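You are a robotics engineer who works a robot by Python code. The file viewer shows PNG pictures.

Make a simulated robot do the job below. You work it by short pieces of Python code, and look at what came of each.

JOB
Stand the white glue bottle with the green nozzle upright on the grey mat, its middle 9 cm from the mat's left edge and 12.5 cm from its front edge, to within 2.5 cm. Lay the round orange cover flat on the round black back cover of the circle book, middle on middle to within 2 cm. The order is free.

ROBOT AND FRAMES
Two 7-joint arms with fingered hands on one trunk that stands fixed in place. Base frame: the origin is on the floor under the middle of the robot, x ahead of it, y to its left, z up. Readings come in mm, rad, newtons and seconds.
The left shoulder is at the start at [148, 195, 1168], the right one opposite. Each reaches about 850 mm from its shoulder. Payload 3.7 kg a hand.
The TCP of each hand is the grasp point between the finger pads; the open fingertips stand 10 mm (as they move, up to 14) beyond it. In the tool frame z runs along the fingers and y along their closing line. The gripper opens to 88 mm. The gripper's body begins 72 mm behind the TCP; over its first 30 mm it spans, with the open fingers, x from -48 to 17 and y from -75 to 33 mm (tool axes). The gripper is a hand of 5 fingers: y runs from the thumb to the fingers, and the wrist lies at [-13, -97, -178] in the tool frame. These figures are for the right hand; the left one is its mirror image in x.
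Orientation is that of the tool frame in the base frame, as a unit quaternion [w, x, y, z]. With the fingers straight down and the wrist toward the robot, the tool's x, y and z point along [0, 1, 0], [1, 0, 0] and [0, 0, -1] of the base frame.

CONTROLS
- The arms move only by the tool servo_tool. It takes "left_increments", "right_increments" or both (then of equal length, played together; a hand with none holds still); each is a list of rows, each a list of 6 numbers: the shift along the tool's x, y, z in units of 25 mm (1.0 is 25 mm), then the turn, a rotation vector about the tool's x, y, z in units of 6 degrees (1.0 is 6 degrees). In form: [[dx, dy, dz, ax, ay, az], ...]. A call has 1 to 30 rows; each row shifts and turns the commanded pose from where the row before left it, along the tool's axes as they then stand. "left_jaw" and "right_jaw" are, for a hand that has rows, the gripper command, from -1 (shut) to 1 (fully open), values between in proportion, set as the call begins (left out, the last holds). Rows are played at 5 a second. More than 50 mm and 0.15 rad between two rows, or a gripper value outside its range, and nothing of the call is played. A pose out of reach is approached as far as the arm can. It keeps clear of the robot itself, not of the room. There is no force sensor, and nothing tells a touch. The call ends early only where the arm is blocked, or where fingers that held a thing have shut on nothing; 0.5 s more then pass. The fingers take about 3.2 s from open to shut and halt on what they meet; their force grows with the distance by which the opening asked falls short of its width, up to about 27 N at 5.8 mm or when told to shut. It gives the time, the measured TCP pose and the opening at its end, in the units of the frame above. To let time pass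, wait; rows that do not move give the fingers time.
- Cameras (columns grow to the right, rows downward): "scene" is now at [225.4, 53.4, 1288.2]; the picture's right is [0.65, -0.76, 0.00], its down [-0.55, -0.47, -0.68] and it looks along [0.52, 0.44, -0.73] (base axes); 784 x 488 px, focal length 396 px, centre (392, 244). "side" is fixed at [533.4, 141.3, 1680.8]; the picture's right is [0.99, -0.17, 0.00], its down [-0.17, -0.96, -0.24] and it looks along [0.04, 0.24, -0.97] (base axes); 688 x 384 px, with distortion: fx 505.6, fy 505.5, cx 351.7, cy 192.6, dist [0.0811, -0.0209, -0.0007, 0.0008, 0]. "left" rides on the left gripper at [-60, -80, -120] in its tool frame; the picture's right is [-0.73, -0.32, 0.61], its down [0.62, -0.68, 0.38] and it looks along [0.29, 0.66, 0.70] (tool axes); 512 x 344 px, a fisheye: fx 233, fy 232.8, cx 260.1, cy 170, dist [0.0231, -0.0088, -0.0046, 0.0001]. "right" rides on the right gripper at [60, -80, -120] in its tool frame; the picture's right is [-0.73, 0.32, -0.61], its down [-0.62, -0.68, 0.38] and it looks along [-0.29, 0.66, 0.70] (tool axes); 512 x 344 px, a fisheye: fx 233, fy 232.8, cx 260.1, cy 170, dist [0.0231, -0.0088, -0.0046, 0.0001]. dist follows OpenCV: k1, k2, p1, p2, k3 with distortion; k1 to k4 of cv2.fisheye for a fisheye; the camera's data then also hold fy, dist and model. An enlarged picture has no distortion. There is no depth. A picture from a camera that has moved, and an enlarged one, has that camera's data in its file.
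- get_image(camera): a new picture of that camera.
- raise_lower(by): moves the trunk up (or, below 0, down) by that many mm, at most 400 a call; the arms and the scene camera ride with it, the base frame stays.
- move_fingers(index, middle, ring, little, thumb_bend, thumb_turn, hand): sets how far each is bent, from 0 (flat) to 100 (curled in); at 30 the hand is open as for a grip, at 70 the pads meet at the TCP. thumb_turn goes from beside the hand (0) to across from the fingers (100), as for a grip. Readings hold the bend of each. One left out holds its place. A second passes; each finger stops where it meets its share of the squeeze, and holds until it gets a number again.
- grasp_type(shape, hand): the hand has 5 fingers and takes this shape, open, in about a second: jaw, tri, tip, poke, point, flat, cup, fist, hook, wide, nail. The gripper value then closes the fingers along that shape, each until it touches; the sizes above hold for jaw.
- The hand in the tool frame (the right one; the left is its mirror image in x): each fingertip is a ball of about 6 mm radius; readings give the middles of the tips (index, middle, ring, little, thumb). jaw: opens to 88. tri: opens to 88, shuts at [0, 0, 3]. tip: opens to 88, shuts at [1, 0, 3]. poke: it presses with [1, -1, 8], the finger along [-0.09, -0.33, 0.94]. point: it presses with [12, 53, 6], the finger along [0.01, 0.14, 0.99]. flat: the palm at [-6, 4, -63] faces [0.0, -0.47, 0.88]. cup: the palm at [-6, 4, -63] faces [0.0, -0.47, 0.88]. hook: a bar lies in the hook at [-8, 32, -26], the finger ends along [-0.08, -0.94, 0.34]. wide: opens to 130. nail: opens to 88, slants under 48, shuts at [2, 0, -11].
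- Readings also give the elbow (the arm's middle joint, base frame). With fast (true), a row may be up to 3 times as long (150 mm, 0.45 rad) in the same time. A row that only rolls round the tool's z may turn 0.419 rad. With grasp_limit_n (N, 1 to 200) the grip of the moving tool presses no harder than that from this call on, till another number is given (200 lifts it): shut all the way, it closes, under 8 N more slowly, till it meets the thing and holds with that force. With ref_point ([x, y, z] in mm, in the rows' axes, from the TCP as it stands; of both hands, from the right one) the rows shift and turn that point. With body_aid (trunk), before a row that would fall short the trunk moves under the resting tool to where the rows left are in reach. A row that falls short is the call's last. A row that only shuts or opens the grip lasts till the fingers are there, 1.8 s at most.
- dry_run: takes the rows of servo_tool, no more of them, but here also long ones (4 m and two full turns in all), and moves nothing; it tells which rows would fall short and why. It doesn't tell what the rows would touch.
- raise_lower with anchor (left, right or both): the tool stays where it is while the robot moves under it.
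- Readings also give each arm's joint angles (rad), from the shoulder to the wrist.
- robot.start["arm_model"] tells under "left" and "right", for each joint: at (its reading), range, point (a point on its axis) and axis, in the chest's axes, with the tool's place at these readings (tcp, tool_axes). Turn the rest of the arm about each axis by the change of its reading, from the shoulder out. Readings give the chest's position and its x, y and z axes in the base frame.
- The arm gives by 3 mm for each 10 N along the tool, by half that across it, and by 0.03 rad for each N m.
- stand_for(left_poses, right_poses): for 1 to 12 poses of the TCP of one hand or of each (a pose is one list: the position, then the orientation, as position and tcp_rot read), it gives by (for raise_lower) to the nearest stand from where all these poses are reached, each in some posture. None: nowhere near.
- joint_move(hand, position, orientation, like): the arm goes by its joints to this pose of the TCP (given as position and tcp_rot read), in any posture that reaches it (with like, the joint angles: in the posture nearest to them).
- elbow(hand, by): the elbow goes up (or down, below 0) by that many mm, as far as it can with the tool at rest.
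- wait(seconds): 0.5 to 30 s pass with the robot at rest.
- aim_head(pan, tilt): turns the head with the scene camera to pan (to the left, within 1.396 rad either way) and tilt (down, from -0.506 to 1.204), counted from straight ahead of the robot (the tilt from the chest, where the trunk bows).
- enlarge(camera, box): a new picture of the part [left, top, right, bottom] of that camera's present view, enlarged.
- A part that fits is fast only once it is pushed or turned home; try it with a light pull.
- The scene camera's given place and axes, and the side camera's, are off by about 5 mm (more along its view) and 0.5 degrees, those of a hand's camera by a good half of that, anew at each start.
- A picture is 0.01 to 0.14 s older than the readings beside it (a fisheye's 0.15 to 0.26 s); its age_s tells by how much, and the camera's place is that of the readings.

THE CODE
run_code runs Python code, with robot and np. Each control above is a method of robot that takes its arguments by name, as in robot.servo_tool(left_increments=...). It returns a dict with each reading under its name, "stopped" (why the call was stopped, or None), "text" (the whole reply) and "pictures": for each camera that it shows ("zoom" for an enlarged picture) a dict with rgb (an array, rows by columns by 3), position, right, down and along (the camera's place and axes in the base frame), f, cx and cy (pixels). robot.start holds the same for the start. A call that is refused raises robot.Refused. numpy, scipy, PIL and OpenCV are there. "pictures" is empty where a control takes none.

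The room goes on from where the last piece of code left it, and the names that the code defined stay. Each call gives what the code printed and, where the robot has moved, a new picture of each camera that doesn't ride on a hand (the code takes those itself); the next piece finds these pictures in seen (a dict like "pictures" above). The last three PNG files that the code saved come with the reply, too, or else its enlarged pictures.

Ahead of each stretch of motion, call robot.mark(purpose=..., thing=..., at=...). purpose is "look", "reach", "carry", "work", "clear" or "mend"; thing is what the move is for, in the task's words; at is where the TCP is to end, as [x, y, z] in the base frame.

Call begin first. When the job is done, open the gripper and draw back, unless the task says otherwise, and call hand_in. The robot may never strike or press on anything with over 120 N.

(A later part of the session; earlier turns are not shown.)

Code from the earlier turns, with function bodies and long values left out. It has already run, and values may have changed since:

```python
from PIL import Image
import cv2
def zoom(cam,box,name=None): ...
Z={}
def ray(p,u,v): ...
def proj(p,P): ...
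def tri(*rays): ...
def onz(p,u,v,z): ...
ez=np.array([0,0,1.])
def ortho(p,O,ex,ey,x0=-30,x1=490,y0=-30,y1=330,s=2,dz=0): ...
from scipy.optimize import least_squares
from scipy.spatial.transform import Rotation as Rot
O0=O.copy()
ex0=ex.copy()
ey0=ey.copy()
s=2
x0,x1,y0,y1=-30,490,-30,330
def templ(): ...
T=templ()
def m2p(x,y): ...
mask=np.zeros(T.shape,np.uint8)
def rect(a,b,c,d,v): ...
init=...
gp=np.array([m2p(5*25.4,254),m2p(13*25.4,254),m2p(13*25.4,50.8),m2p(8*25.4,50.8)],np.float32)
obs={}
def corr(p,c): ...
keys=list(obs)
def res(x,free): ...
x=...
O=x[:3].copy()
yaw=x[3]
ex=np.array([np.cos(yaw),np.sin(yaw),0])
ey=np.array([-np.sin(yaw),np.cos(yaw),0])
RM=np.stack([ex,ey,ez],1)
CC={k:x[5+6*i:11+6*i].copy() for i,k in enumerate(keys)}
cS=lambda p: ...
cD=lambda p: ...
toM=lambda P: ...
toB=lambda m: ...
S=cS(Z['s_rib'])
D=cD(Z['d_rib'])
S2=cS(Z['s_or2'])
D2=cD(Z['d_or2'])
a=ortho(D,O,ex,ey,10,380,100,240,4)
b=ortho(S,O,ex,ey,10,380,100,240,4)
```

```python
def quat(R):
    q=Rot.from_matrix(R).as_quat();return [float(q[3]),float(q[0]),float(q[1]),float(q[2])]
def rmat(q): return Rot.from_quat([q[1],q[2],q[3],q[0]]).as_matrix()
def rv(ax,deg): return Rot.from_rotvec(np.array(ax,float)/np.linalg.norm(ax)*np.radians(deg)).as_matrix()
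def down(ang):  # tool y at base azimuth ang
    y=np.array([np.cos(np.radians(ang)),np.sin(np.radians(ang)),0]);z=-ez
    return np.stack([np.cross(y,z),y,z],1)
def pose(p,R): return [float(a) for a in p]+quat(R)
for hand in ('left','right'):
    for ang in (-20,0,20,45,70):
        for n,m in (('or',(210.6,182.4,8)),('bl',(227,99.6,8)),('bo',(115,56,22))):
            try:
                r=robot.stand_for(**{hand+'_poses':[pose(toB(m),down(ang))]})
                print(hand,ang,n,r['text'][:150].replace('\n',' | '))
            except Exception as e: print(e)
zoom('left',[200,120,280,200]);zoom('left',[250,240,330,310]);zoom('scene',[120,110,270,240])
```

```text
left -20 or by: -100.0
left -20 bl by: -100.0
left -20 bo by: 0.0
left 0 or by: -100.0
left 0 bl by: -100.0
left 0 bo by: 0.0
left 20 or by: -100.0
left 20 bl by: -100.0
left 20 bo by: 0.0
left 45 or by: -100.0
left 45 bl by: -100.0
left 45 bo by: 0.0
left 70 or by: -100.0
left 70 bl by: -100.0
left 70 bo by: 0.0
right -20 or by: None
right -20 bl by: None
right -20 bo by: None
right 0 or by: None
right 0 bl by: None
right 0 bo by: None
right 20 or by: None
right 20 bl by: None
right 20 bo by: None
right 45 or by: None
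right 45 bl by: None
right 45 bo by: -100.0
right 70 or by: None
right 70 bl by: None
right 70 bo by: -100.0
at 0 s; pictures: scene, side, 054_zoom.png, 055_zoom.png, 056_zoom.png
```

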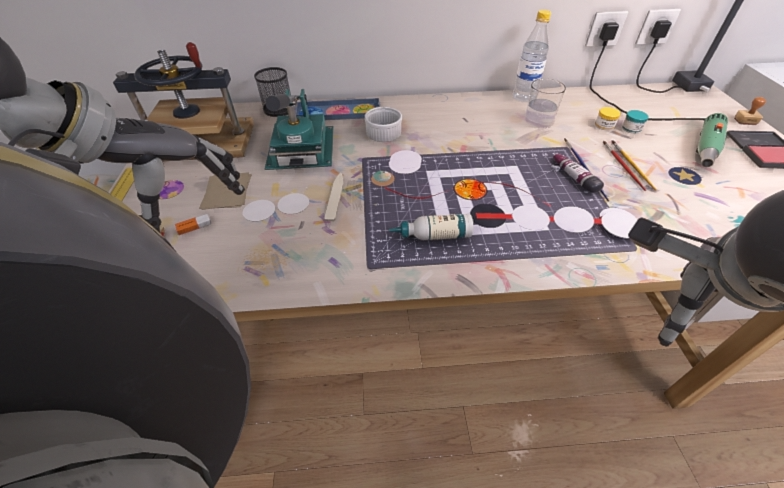

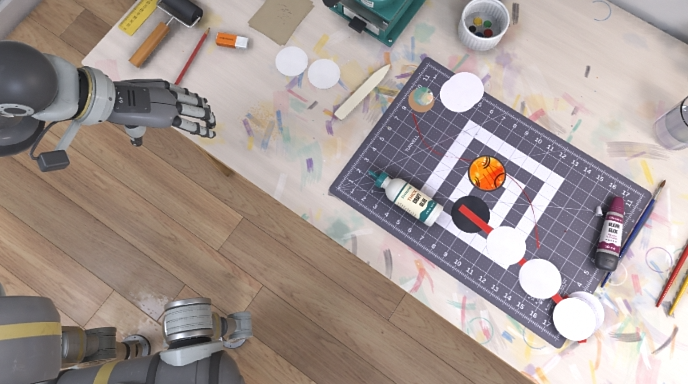

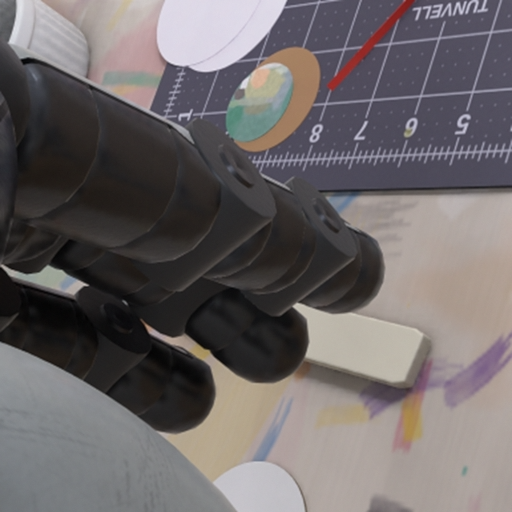

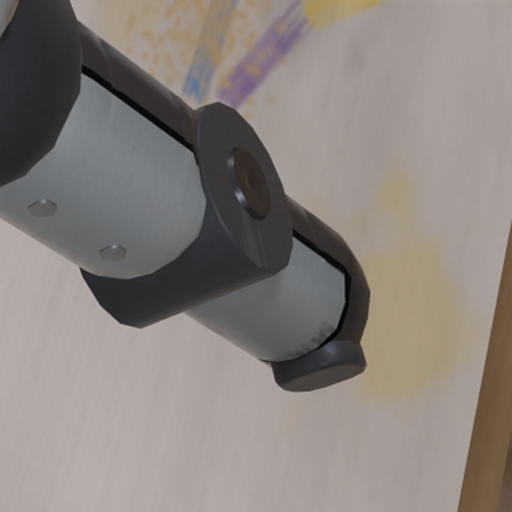

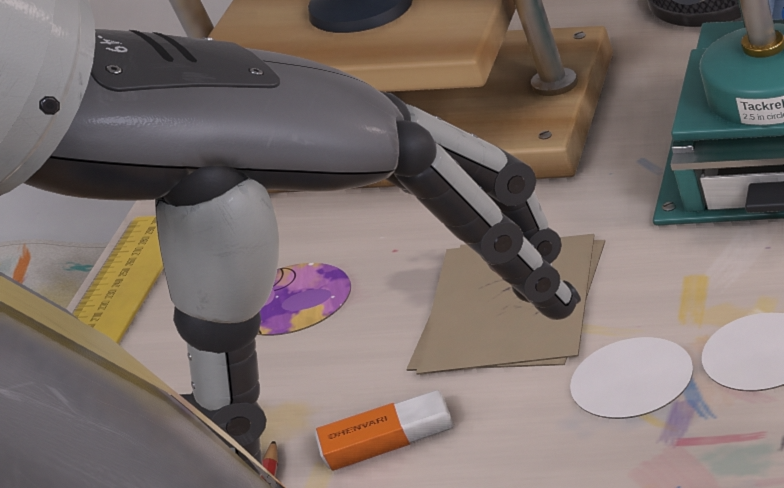

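```python
a=zoom('scene',[220,172,256,200]);b=zoom('scene',[645,305,700,355]);c=zoom('side',[165,80,235,145])
```

```text
at 0 s; pictures: 058_zoom.png, 059_zoom.png, 060_zoom.png
```

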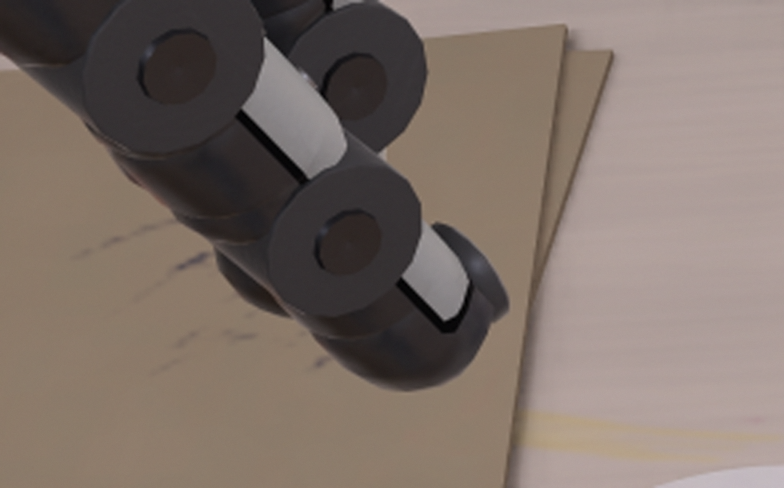

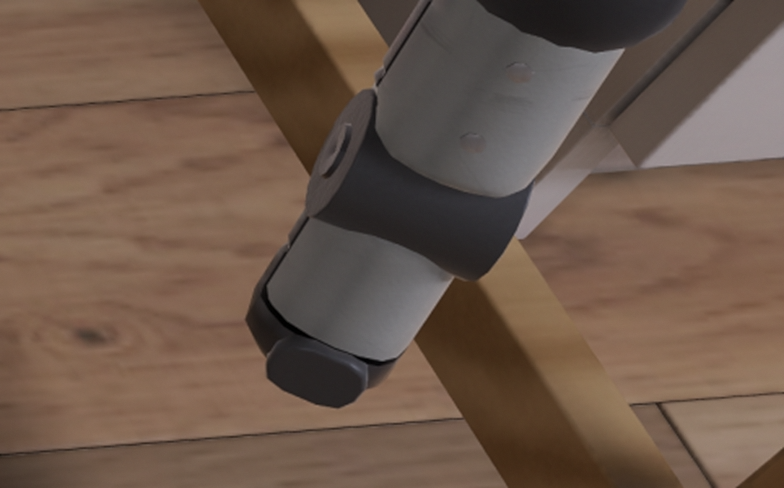

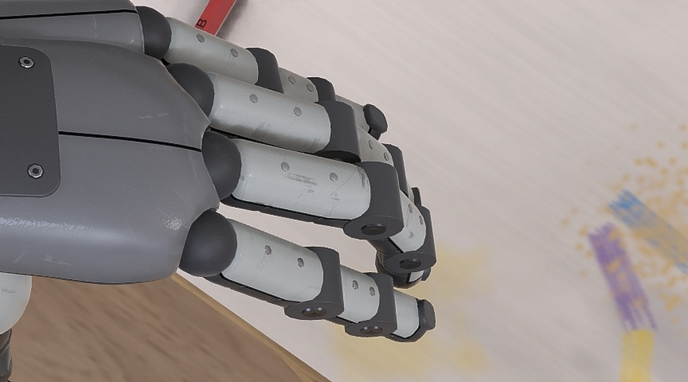

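```python
Z['d_bo']=zoom('side',[358,160,458,232])
DB=cD(Z['d_bo']);SB=cS(Z['s_bo'])
a=ortho(DB,O,ex,ey,10,210,10,110,5,dz=22);b=ortho(SB,O,ex,ey,10,210,10,110,5,dz=22)
Image.fromarray(np.vstack([a,b])).save('o1.png')
a=ortho(cD(robot.start['pictures']['side']),O,ex,ey,-400,600,-300,450,1.2)
Image.fromarray(a).save('o2.png')
print(toM(DB['position']),toM(SB['position']))
```

```text
[ 156.9  -169.42  910.46] [   0.4  -452.48  525.11]
at 0 s; pictures: o1.png, o2.png
```

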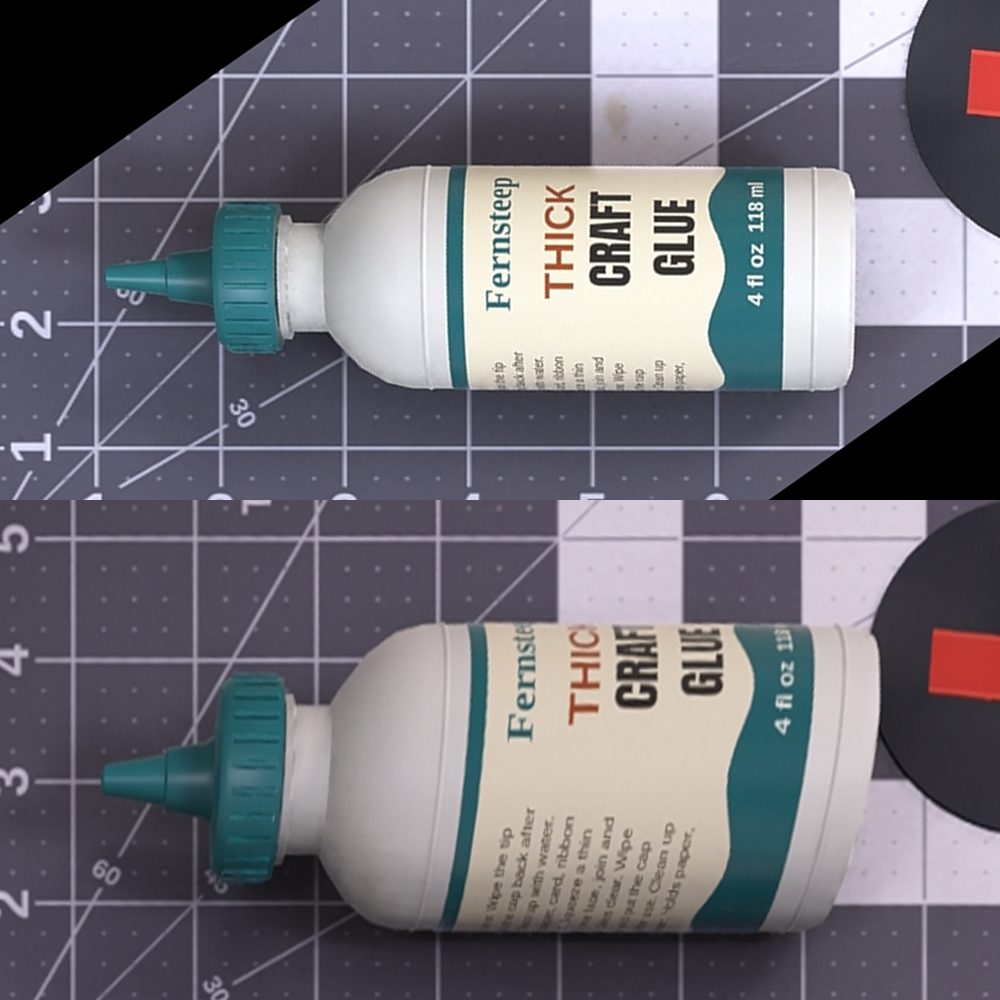

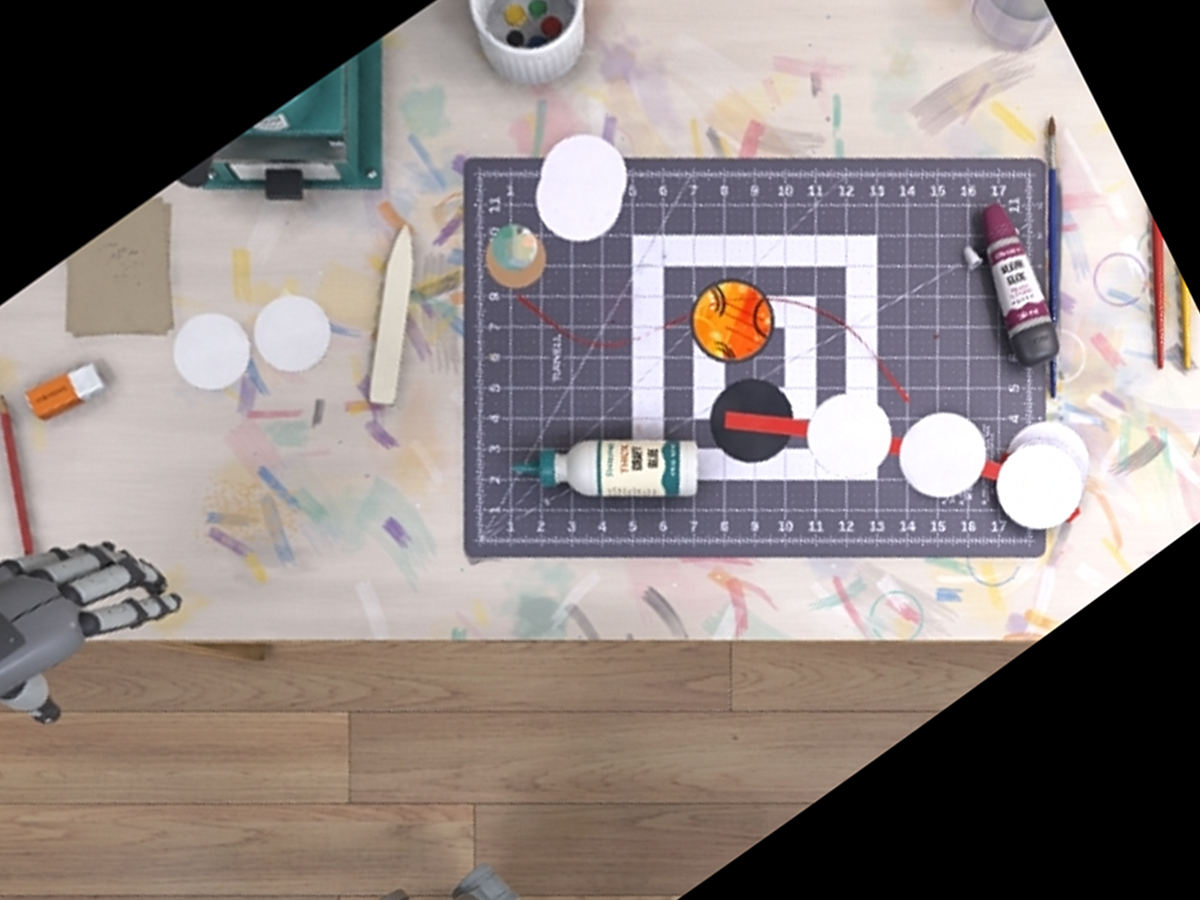

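```python
def sf(hand,ps):
    return robot.stand_for(**{hand+'_poses':[pose(*p) for p in ps]})['by']
for hand in ('right','left'):
  for a in (15,30):
    for b in (0,10):
        Rg=rv(ex,b)@rv(ey,-a)@down(45)
        pg=toB((112,54.5,22))
        out=[]
        for yw in (-90,-60,-40,-20,-120,-150):
            Rf=rv(ez,yw)@rv(ey,90)@Rg
            out.append((yw,sf(hand,[(toB((77,112,70)),Rf)])))
        print(hand,a,b,'z',RM.T@Rg[:,2],'grasp',sf(hand,[(pg,Rg)]),out)
print(rv(ey,90)@(-ex))
for ang in (-34,):
    print(sf('left',[(toB((210.6,182.4,8)),down(ang)),(toB((227,99.6,8)),down(ang)),(toB((210.6,182.4,68)),down(ang))]))
```

```text
right 15 0 z [ 0.26 -0.   -0.97] grasp None [(-90, None), (-60, -100.0), (-40, -100.0), (-20, None), (-120, None), (-150, None)]
right 15 10 z [ 0.26  0.17 -0.95] grasp -100.0 [(-90, None), (-60, None), (-40, -100.0), (-20, -100.0), (-120, None), (-150, None)]
right 30 0 z [ 0.5  -0.   -0.87] grasp None [(-90, None), (-60, -100.0), (-40, -100.0), (-20, -100.0), (-120, None), (-150, None)]
right 30 10 z [ 0.5   0.15 -0.85] grasp None [(-90, None), (-60, None), (-40, -100.0), (-20, -100.0), (-120, None), (-150, None)]
left 15 0 z [ 0.26 -0.   -0.97] grasp 0.0 [(-90, 0.0), (-60, 0.0), (-40, -100.0), (-20, -100.0), (-120, 0.0), (-150, -100.0)]
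left 15 10 z [ 0.26  0.17 -0.95] grasp 0.0 [(-90, 0.0), (-60, 0.0), (-40, 0.0), (-20, -100.0), (-120, -100.0), (-150, -100.0)]
left 30 0 z [ 0.5  -0.   -0.87] grasp 0.0 [(-90, 0.0), (-60, 0.0), (-40, 0.0), (-20, -100.0), (-120, 0.0), (-150, -100.0)]
left 30 10 z [ 0.5   0.15 -0.85] grasp 0.0 [(-90, 0.0), (-60, 0.0), (-40, 0.0), (-20, -100.0), (-120, -100.0), (-150, -100.0)]
[-0.  0.  1.]
-100.0
at 0 s; pictures: scene, side
```

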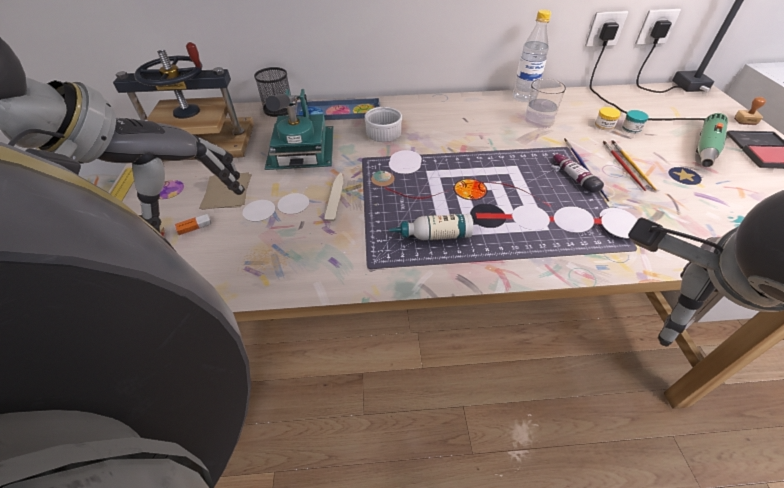

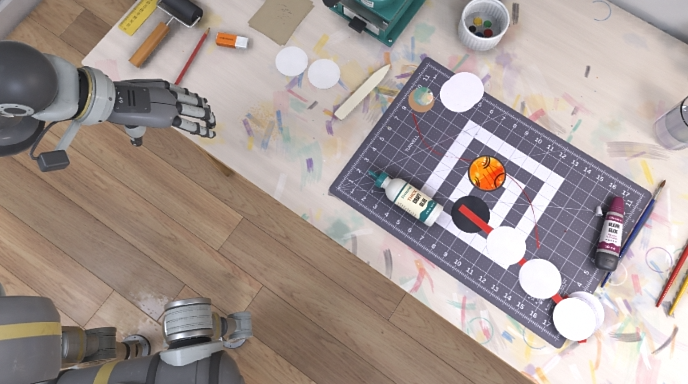

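```python
OR=np.array([210.6,182.4,0]);BL=np.array([227,99.6,0])
robot.mark(purpose='reach',thing='round orange cover',at=[float(v) for v in toB(OR+[0,0,8])])
st=robot.raise_lower(by=-100)
print(st['text'])
```

```text
t: 1.8
left_position: [347.9, 425.1, 849.6]
left_tcp_rot: [-0.109, 0.697, 0.699, -0.113]
left_opening: 87.6
left_shape: jaw
left_bend: [30.0, 30.0, 30.0, 30.0, 30.0, 97.0]
left_fingertips: [[-4.8, 49.6, 2.4], [8.6, 49.9, 3.0], [23.0, 50.0, 0.0], [36.5, 47.7, -15.8], [-0.3, -50.7, 1.0]]
left_joint angles: [-0.398, 0.675, 1.363, 2.513, 1.414, -1.618, 0.058]
left_elbow: [23.6, 423.4, 939.6]
right_position: [597.0, -21.0, 841.7]
right_tcp_rot: [0.002, 0.706, 0.708, 0.001]
right_opening: 87.4
right_shape: jaw
right_bend: [30.0, 30.0, 30.0, 30.0, 30.0, 97.0]
right_fingertips: [[4.4, 48.2, 1.6], [-8.8, 48.9, 1.9], [-22.6, 50.2, -0.4], [-36.0, 48.5, -15.7], [0.1, -50.4, 0.6]]
right_joint angles: [1.965, 0.532, -1.447, 2.306, -2.417, 1.791, -1.522]
right_elbow: [526.0, -338.9, 981.3]
trunk travel left (down, up): [-89.0, 326.0]
chest position: [216.3, -0.5, 1072.6]
chest axes: [[0.7829, 0.0, -0.6222], [0.0, 1.0, 0.0], [0.6222, 0.0, 0.7829]]
head pan, tilt: [0.707, 0.817]
the left hand was carried 19.0 mm aside
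at 2 s; pictures: scene, side
```

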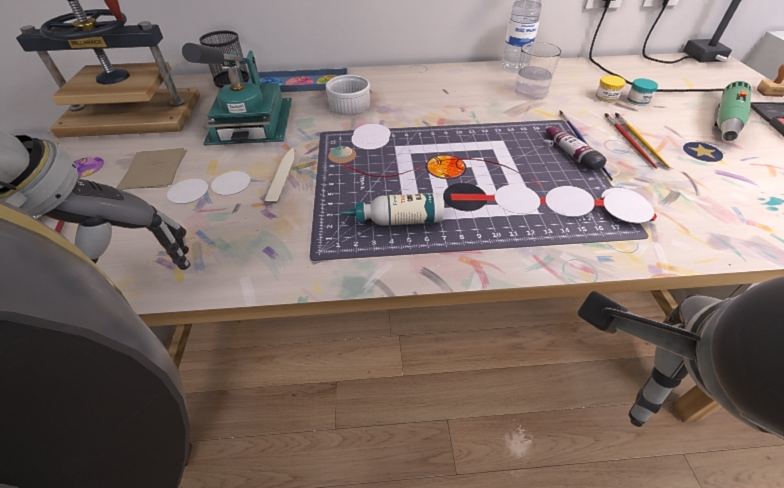

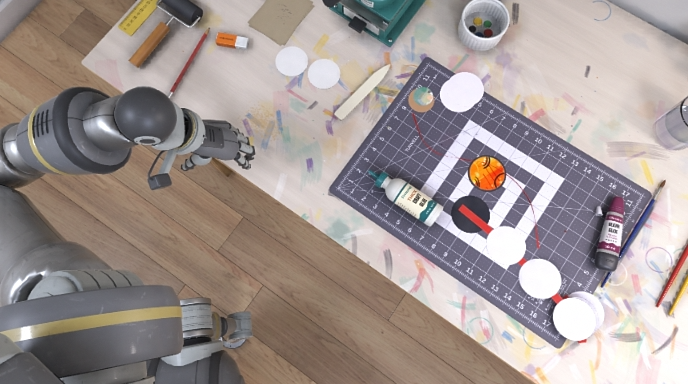

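```python
from scipy.interpolate import CubicSpline, PchipInterpolator
from scipy.spatial.transform import RotationSpline
def cur(hand,s=None):
    s=s or st
    return np.array(s[hand+'_position'],float),rmat(s[hand+'_tcp_rot'])
def to_rows(ps):
    rows=[]
    for (p0,R0_),(p1,R1) in zip(ps[:-1],ps[1:]):
        rows.append([float(v) for v in np.r_[R0_.T@(p1-p0)/25,np.degrees(Rot.from_matrix(R0_.T@R1).as_rotvec())/6]])
    return rows
def path(wps,vmax=35,wmax=6.5,n=None,ease=0.25):
    P=np.array([w[0] for w in wps]);Rs=Rot.from_matrix([w[1] for w in wps])
    d=[max(np.linalg.norm(P[i+1]-P[i])/vmax,np.degrees((Rs[i].inv()*Rs[i+1]).magnitude())/wmax,1e-3) for i in range(len(P)-1)]
    t=np.r_[0,np.cumsum(d)]
    fp=PchipInterpolator(t,toM(P));fr=RotationSpline(t,Rs)
    if n is None: n=int(np.ceil(t[-1]/(1-ease)))+1
    u=(np.arange(n)+0.5)/n
    v=np.minimum(1,np.minimum(u,1-u)/ease+0.1) if ease>0 else np.ones(n)
    s_=np.r_[0,np.cumsum(v)];s_=s_/s_[-1]*t[-1]
    return [(toB(fp(a)),fr(a).as_matrix()) for a in s_]
def chk(rows):
    r=np.array(rows);print('rows',len(r),'max mm',np.linalg.norm(r[:,:3],axis=1).max()*25,'max rad',np.radians(np.linalg.norm(r[:,3:],axis=1).max()*6))
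def show(hand):
    p,R=cur(hand);print('t',st['t'],'stopped',st['stopped'],'M',toM(p),'open',st[hand+'_opening'],'bend',st[hand+'_bend'])
    print(' axes M',(RM.T@R).T.round(3).tolist());print(' q',st[hand+'_joint angles'],'elbow',st[hand+'_elbow'])
    print(' tips tool',st[hand+'_fingertips']);print(' tips M',toM(p+np.array(st[hand+'_fingertips'])@R.T).round(1).tolist())
def play(hand,rows,jaw=None,**kw):
    global st
    a={hand+'_increments':rows}
    if jaw is not None:a[hand+'_jaw']=float(jaw)
    st=robot.servo_tool(**a,**kw);show(hand);return st
def dry(hand,rows):
    r=robot.dry_run(**{hand+'_increments':rows});print(r['text']);return r
AM=robot.start['arm_model']
def fk(hand,q,s=None):
    s=s or st;m=AM[hand];R=np.eye(3);t=np.zeros(3);pts=[]
    for i in range(7):
        a=np.array(m['axis'][i]);p=np.array(m['point'][i]);pts.append(R@p+t)
        Ri=Rot.from_rotvec(a/np.linalg.norm(a)*(q[i]-m['at'][i])).as_matrix()
        t=t+R@(p-Ri@p);R=R@Ri
    C=np.array(s['chest axes']).T;c=np.array(s['chest position'])
    return c+C@(R@np.array(m['tcp'])+t),C@R@np.array(m['tool_axes']).T,c+np.array(pts)@C.T
for h in ('left','right'):
    p,R,pts=fk(h,st[h+'_joint angles']);print(p-cur(h)[0],np.degrees(Rot.from_matrix(R.T@cur(h)[1]).magnitude()),toM(pts[[1,3,5]]))
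RO=down(-34)
p0,R0_=cur('left')
Rmid=Rot.from_matrix([R0_,RO]).mean([0.4,0.6]).as_matrix()
ps=path([(p0,R0_),(toB((70,80,105)),Rmid),(toB(OR+[0,0,35]),RO)])
rows=to_rows(ps);chk(rows);dry('left',rows)
print(np.array([toM(p) for p,_ in ps]))
```

```text
[ 0.74 -0.68 -0.23] 0.2325547026584435 [[ -93.72 -345.2   295.74]
 [-404.64 -329.61  174.22]
 [-209.5  -117.16  283.98]]
[-0.27  0.23  0.38] 0.10553944674138813 [[ 182.07 -620.95  295.74]
 [ 489.32 -516.11  216.66]
 [ 256.56 -317.14  255.27]]
rows 20 max mm 31.77644007516801 max rad 0.04402009700751031
every row is in reach
left fingertips at the last pose, as now bent (base frame): [[859.0, 319.0, 795.0], [867.0, 330.0, 794.0], [875.0, 341.0, 797.0], [881.0, 353.0, 813.0], [780.0, 378.0, 796.0]]
[[-174.81 -100.16   85.18]
 [-169.66  -96.35   86.36]
 [-159.4   -88.76   88.57]
 [-144.08  -77.43   91.55]
 [-123.77  -62.43   94.93]
 [ -98.57  -43.84   98.29]
 [ -73.59  -25.42  100.8 ]
 [ -48.81   -7.17  102.59]
 [ -24.22   10.91  103.79]
 [   0.18   28.83  104.5 ]
 [  24.39   46.59  104.86]
 [  48.42   64.21  104.98]
 [  72.29   81.67  104.97]
 [  95.93   98.95  101.71]
 [ 119.31  116.02   93.72]
 [ 142.45  132.88   82.03]
 [ 165.37  149.56   67.67]
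 [ 183.55  162.77   54.93]
 [ 197.11  172.61   45.01]
 [ 206.11  179.14   38.33]
 [ 210.6   182.4    35.  ]]
at 2 s; pictures: scene, side
```

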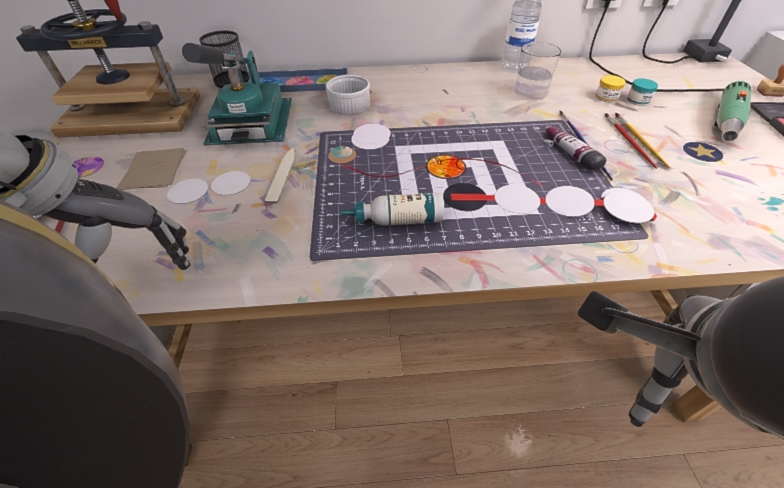

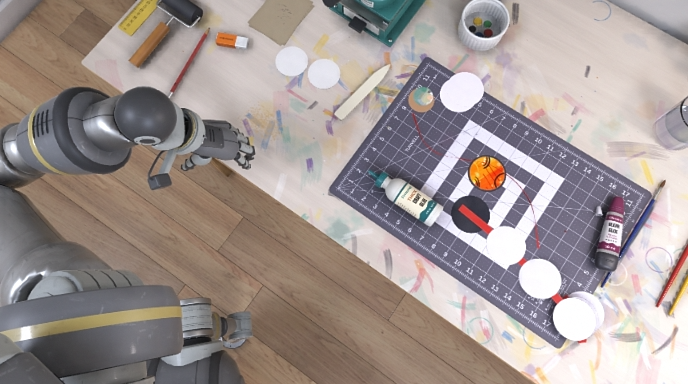

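```python
robot.mark(purpose='reach',thing='round orange cover',at=[float(v) for v in toB(OR+[0,0,8])])
st=robot.grasp_type(shape='nail',hand='left');show('left')
ps=path([cur('left'),(toB((70,80,105)),Rmid),(toB(OR+[0,0,35]),RO)])
play('left',to_rows(ps),jaw=0.82)
pl=robot.get_image(camera='left')['pictures']['left'];Image.fromarray(pl['rgb']).resize((1024,688),Image.LANCZOS).save('left.png')
```

```text
t 2.7 stopped None M [-173.68  -99.03   84.68] open 88.1 bend [31.0, 92.0, 93.0, 92.0, 33.0, 97.0]
 axes M [[-0.707, 0.707, -0.003], [0.673, 0.672, -0.31], [-0.217, -0.221, -0.951]]
 q [-0.4, 0.675, 1.361, 2.513, 1.414, -1.618, 0.059] elbow [23.6, 423.4, 939.6]
 tips tool [[0.3, 48.7, 2.4], [7.5, -3.0, -38.2], [20.9, -5.5, -42.9], [31.0, -7.7, -45.5], [-0.3, -50.7, 1.0]]
 tips M [[-141.7, -66.6, 67.3], [-172.7, -87.3, 121.9], [-182.8, -78.5, 127.1], [-190.9, -72.2, 130.2], [-207.8, -133.5, 99.5]]
t 7.2 stopped None M [210.76 182.35  33.18] open 77.6 bend [34.0, 93.0, 95.0, 96.0, 33.0, 98.0]
 axes M [[-0.19, 0.982, 0.0], [0.982, 0.19, -0.004], [-0.004, -0.001, -1.0]]
 q [-0.792, 2.218, 1.096, 1.171, 2.171, -0.674, -0.628] elbow [455.2, 443.2, 1069.6]
 tips tool [[-0.1, 45.9, 2.7], [7.3, -2.8, -38.7], [21.2, -5.9, -47.0], [30.3, -6.7, -52.4], [0.7, -47.0, 2.2]]
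 tips M [[255.8, 191.0, 30.3], [206.8, 189.0, 71.9], [201.1, 202.1, 80.2], [198.7, 210.9, 85.6], [164.5, 174.1, 31.2]]
at 7 s; pictures: scene, side, left.png
```

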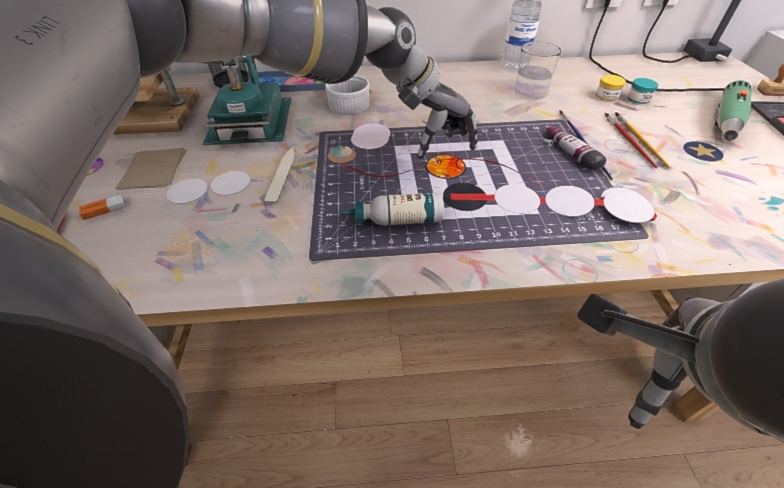

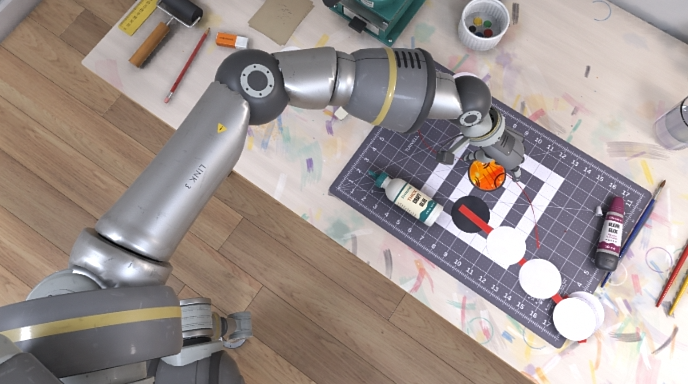

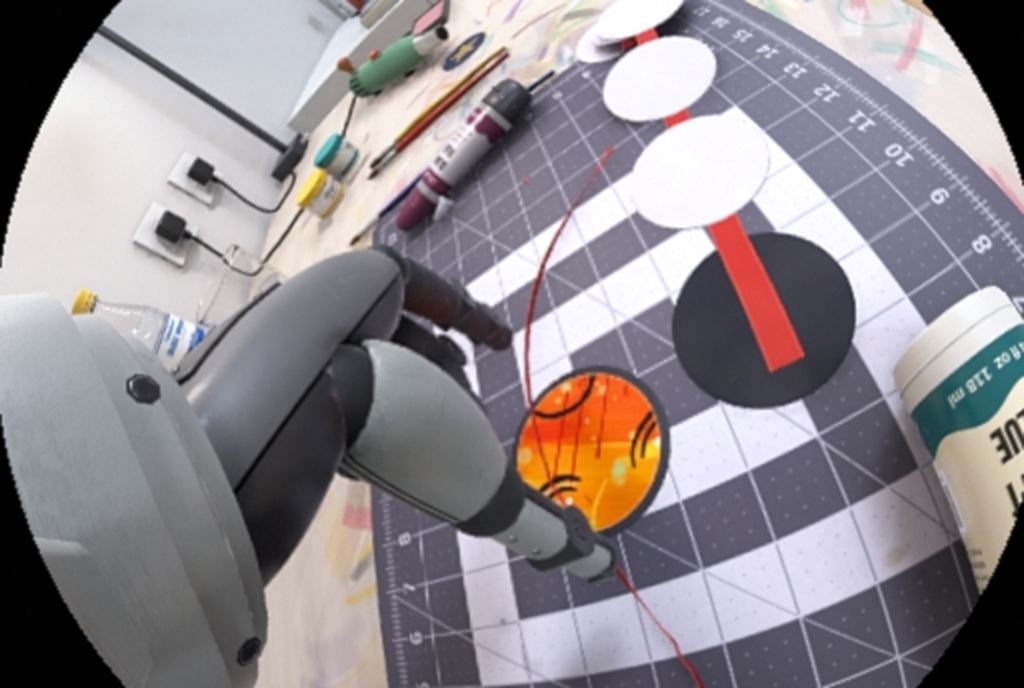

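```python
def tpatch(cx,cy,h,s):
    k=4;n=int(2*h*s)
    xs=cx-h+(np.arange(n*k)-(k-1)/2)/(s*k);ys=cy+h-(np.arange(n*k)-(k-1)/2)/(s*k)
    X,Y=np.meshgrid(xs/25.4,ys/25.4);T=np.zeros(X.shape,np.float32)
    line=(np.abs(X-np.round(X))<0.016)|(np.abs(Y-np.round(Y))<0.016)
    m=np.maximum(np.abs(X-9),np.abs(Y-6));T[((m>3)&(m<4))|((m>1)&(m<2))]=1;T[line]=0.8
    return cv2.GaussianBlur(cv2.resize(T,None,fx=1/k,fy=1/k,interpolation=cv2.INTER_AREA),(0,0),1.0)
def gridobs(p,srch=8,thr=0.8):
    G=[];UV=[];s=4;h=9;Hh,Ww=p['rgb'].shape[:2]
    for i in range(1,18):
        for j in range(1,12):
            cx,cy=i*25.4,j*25.4
            P=toB((cx,cy,0))
            if (P-p['position'])@p['along']<20: continue
            uv=proj(p,toB([(cx+a*h,cy+b*h,0) for a in(-1,1) for b in (-1,1)]))
            if uv.min()<0 or uv[:,0].max()>Ww or uv[:,1].max()>Hh: continue
            e=h+srch
            g=cv2.cvtColor(ortho(p,O,ex,ey,cx-e,cx+e,cy-e,cy+e,s),cv2.COLOR_RGB2GRAY).astype(np.float32)
            r=cv2.matchTemplate(g,tpatch(cx,cy,h,s),cv2.TM_CCOEFF_NORMED)
            _,mx,_,(a,b)=cv2.minMaxLoc(r)
            if mx<thr or a in(0,r.shape[1]-1) or b in (0,r.shape[0]-1): continue
            da=0.5*(r[b,a-1]-r[b,a+1])/(r[b,a-1]-2*mx+r[b,a+1]);db=0.5*(r[b-1,a]-r[b+1,a])/(r[b-1,a]-2*mx+r[b+1,a])
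            G.append((cx,cy,0));UV.append(proj(p,toB((cx-srch+(a+da)/s,cy+srch-(b+db)/s,0)))[0])
    return np.array(G),np.array(UV)
def fitcam(ps,c0):
    c=np.array(c0,float)
    for srch in (9,3):
        ob=[gridobs(corr(p,c),srch) for p in ps]
        def r(c):
            return np.concatenate([((proj(corr(p,c),toB(G))-UV)/0.5).ravel() for p,(G,UV) in zip(ps,ob) if len(G)]+[(c[:3]-c0[:3])/4,(c[3:]-c0[3:])/0.01])
        so=least_squares(r,c,loss='soft_l1',x_scale='jac');so=least_squares(r,so.x,loss='cauchy',x_scale='jac');c=so.x
    print('n',[len(G) for G,_ in ob],'med px',np.median(np.abs(so.fun))*0.5,c[:3],np.degrees(c[3:]))
    return c
sa=zoom('scene',[305,110,655,270]);sb=zoom('scene',[405,115,495,185])
la=zoom('left',[200,80,440,340]);lb=zoom('left',[225,145,275,195]);lc=zoom('left',[270,250,325,305])
cs=fitcam([sa,sb],CC['s_all']);cl=fitcam([la,pl],np.zeros(6))
def tipsB(hand):
    p,R=cur(hand);return p+np.array(st[hand+'_fingertips'])@R.T
def overlay(p,P,r=6,col=(0,255,0)):
    im=p['rgb'].copy()
    for X in np.atleast_2d(P):
        d=X-p['position'];d/=np.linalg.norm(d);a=np.cross(d,[0,0,1.]);a/=np.linalg.norm(a);b=np.cross(d,a)
        t=np.linspace(0,2*np.pi,40)[:,None]
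        uv=proj(p,X+r*(np.cos(t)*a+np.sin(t)*b))
        cv2.polylines(im,[np.round(uv*16).astype(np.int32)],True,col,1,cv2.LINE_AA,4)
    return im
TP=tipsB('left')[[0,4]]
Image.fromarray(overlay(corr(sb,cs),TP)).resize((1568,976),Image.LANCZOS).save('o1.png')
Image.fromarray(np.hstack([overlay(corr(lb,cl),TP[:1]),overlay(corr(lc,cl),TP[1:])])).save('o2.png')
```

```text
n [73, 19] med px 0.1991869690876058 [-2.89 -2.85  1.04] [0.55 0.33 0.04]
n [44, 36] med px 0.15296475060784392 [ 1.57 -0.63  1.85] [-0.08  0.18 -0.06]
at 7 s; pictures: o1.png, o2.png
```

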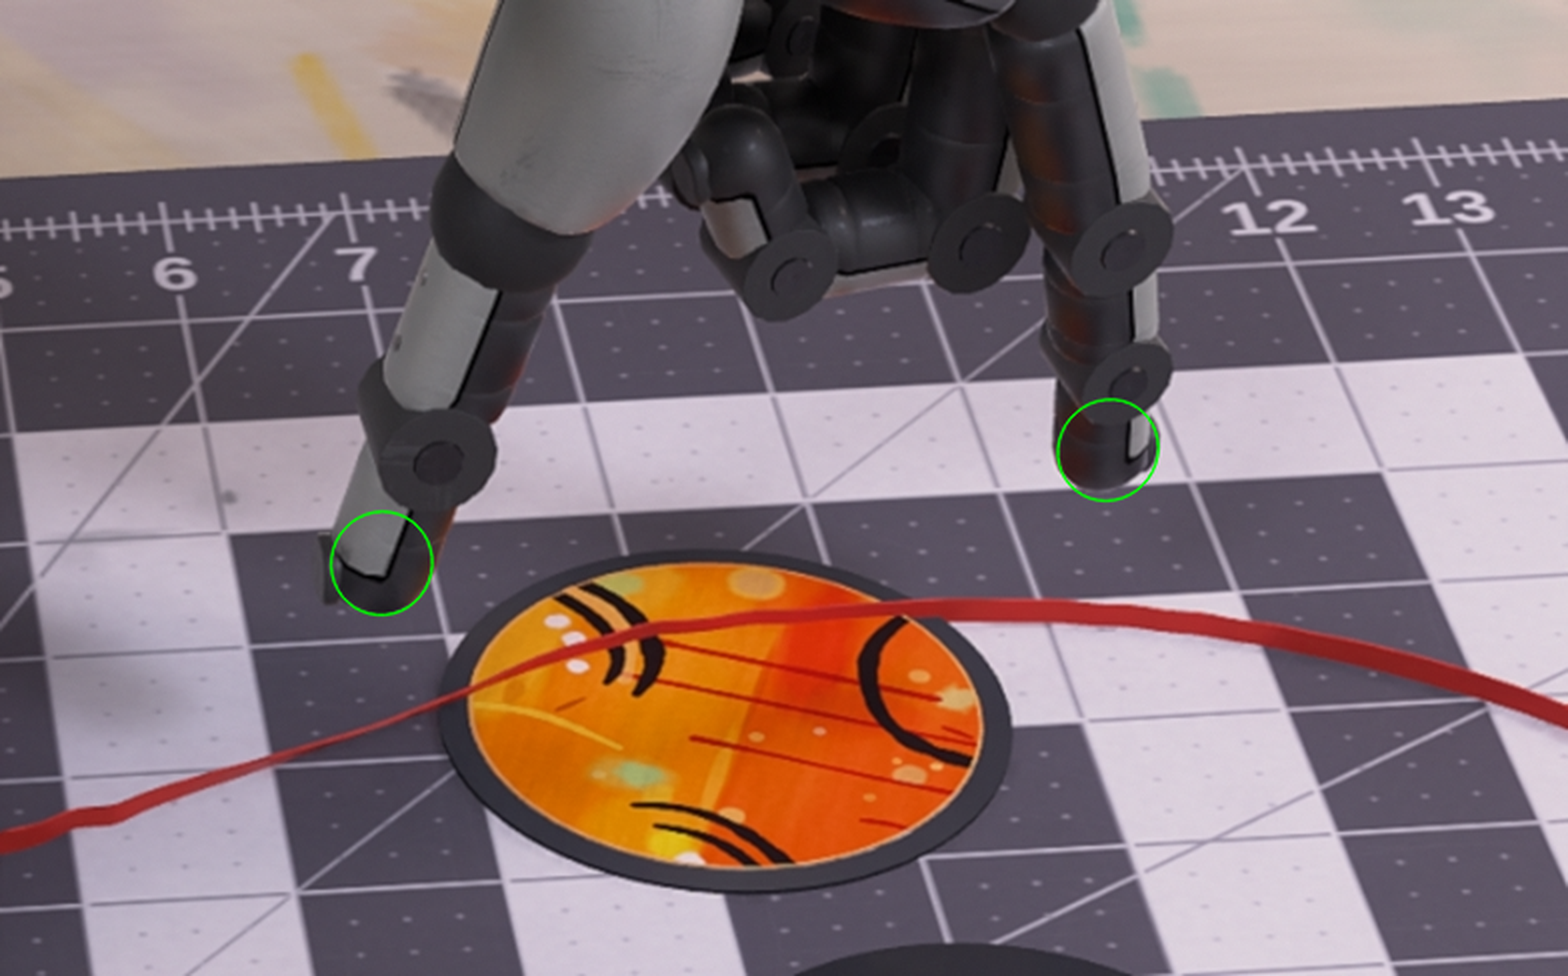

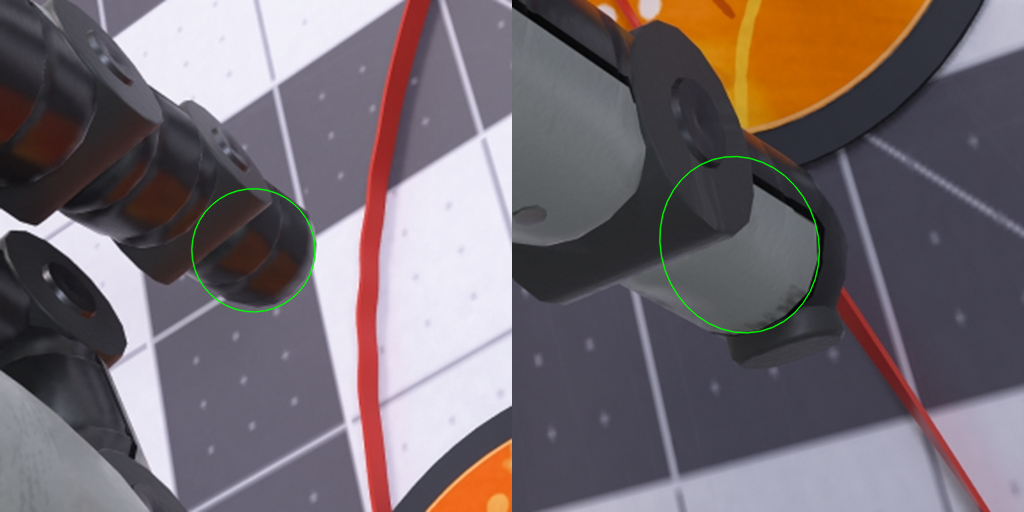

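```python
ld=zoom('left',[250,175,345,275]);le=zoom('left',[330,105,435,212])
lf=zoom('left',[300,245,330,275]);lg=zoom('left',[375,182,405,212])
sc_=zoom('scene',[428,168,478,198])
a=ortho(corr(ld,cl),O,ex,ey,165,260,135,230,8);b=ortho(corr(le,cl),O,ex,ey,180,275,52,147,8)
Image.fromarray(np.hstack([a,b])).save('o1.png')
Image.fromarray(np.hstack([lf['rgb'],lg['rgb']])).save('o2.png')
Image.fromarray(sc_['rgb']).resize((1568,976),Image.LANCZOS).save('o3.png')
print(toM(corr(ld,cl)['position']),lf['f'],lg['f'],sc_['f'],toM(corr(sc_,cs)['position']))
```

```text
[144.87 108.77 155.43] 1910.0 1910.0 6205.0 [  76.91 -378.13  408.23]
at 7 s; pictures: o1.png, o2.png, o3.png
```

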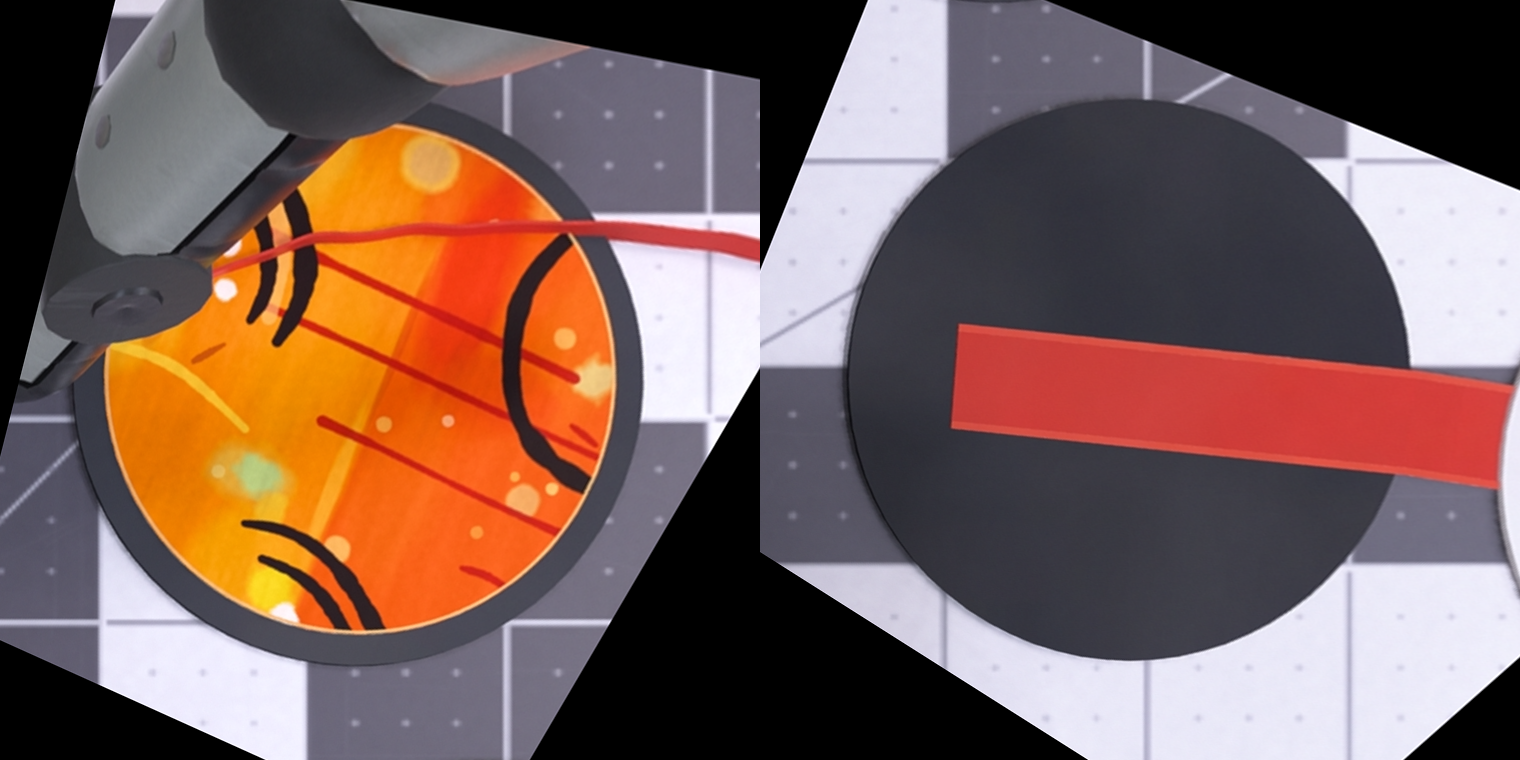

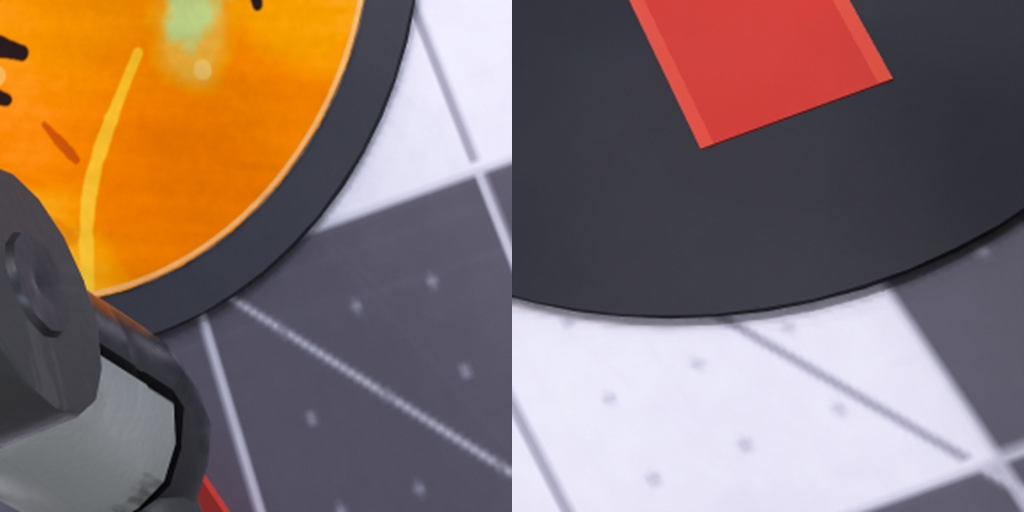

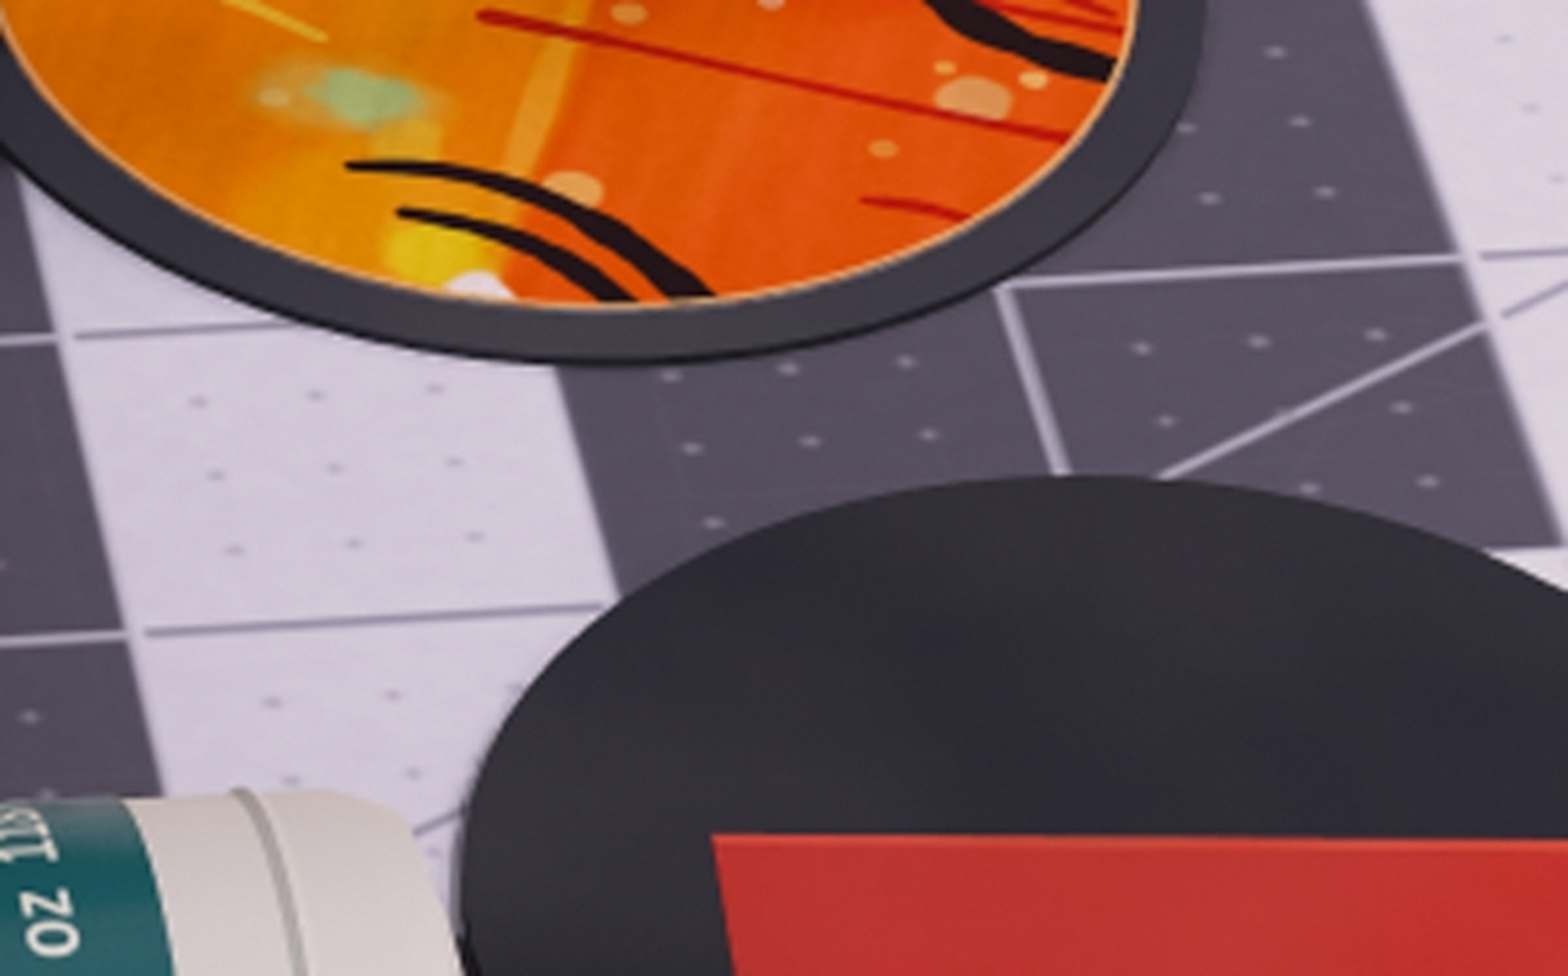

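```python
OR=np.array([209.8,182.2,0]);BL=np.array([226.0,99.6,0])
ps=path([cur('left'),(toB(OR+[0,0,20]),RO)],n=4)
play('left',to_rows(ps),jaw=0.47)
sb=zoom('scene',[410,130,485,182]);lb=zoom('left',[225,145,285,205]);lc=zoom('left',[265,240,325,300])
TP=tipsB('left')[[0,4]]
Image.fromarray(overlay(corr(sb,cs),TP)).resize((1568,976),Image.LANCZOS).save('o1.png')
Image.fromarray(np.hstack([overlay(corr(lb,cl),TP[:1]),overlay(corr(lc,cl),TP[1:])])).save('o2.png')
```

```text
t 8.5 stopped None M [210.48 181.36  19.18] open 64.8 bend [43.0, 93.0, 95.0, 97.0, 38.0, 100.0]
 axes M [[-0.19, 0.982, -0.005], [0.982, 0.19, 0.004], [0.005, -0.004, -1.0]]
 q [-0.827, 2.217, 1.107, 1.164, 2.187, -0.648, -0.654] elbow [451.2, 444.9, 1060.7]
 tips tool [[0.2, 36.9, 0.8], [6.9, -3.7, -39.7], [21.9, -5.2, -45.6], [31.0, -7.7, -52.3], [0.5, -37.0, -0.9]]
 tips M [[246.7, 188.6, 18.5], [205.3, 187.6, 58.8], [201.0, 202.0, 64.7], [196.8, 210.5, 71.3], [174.1, 174.8, 19.9]]
at 8 s; pictures: scene, side, o1.png, o2.png
```

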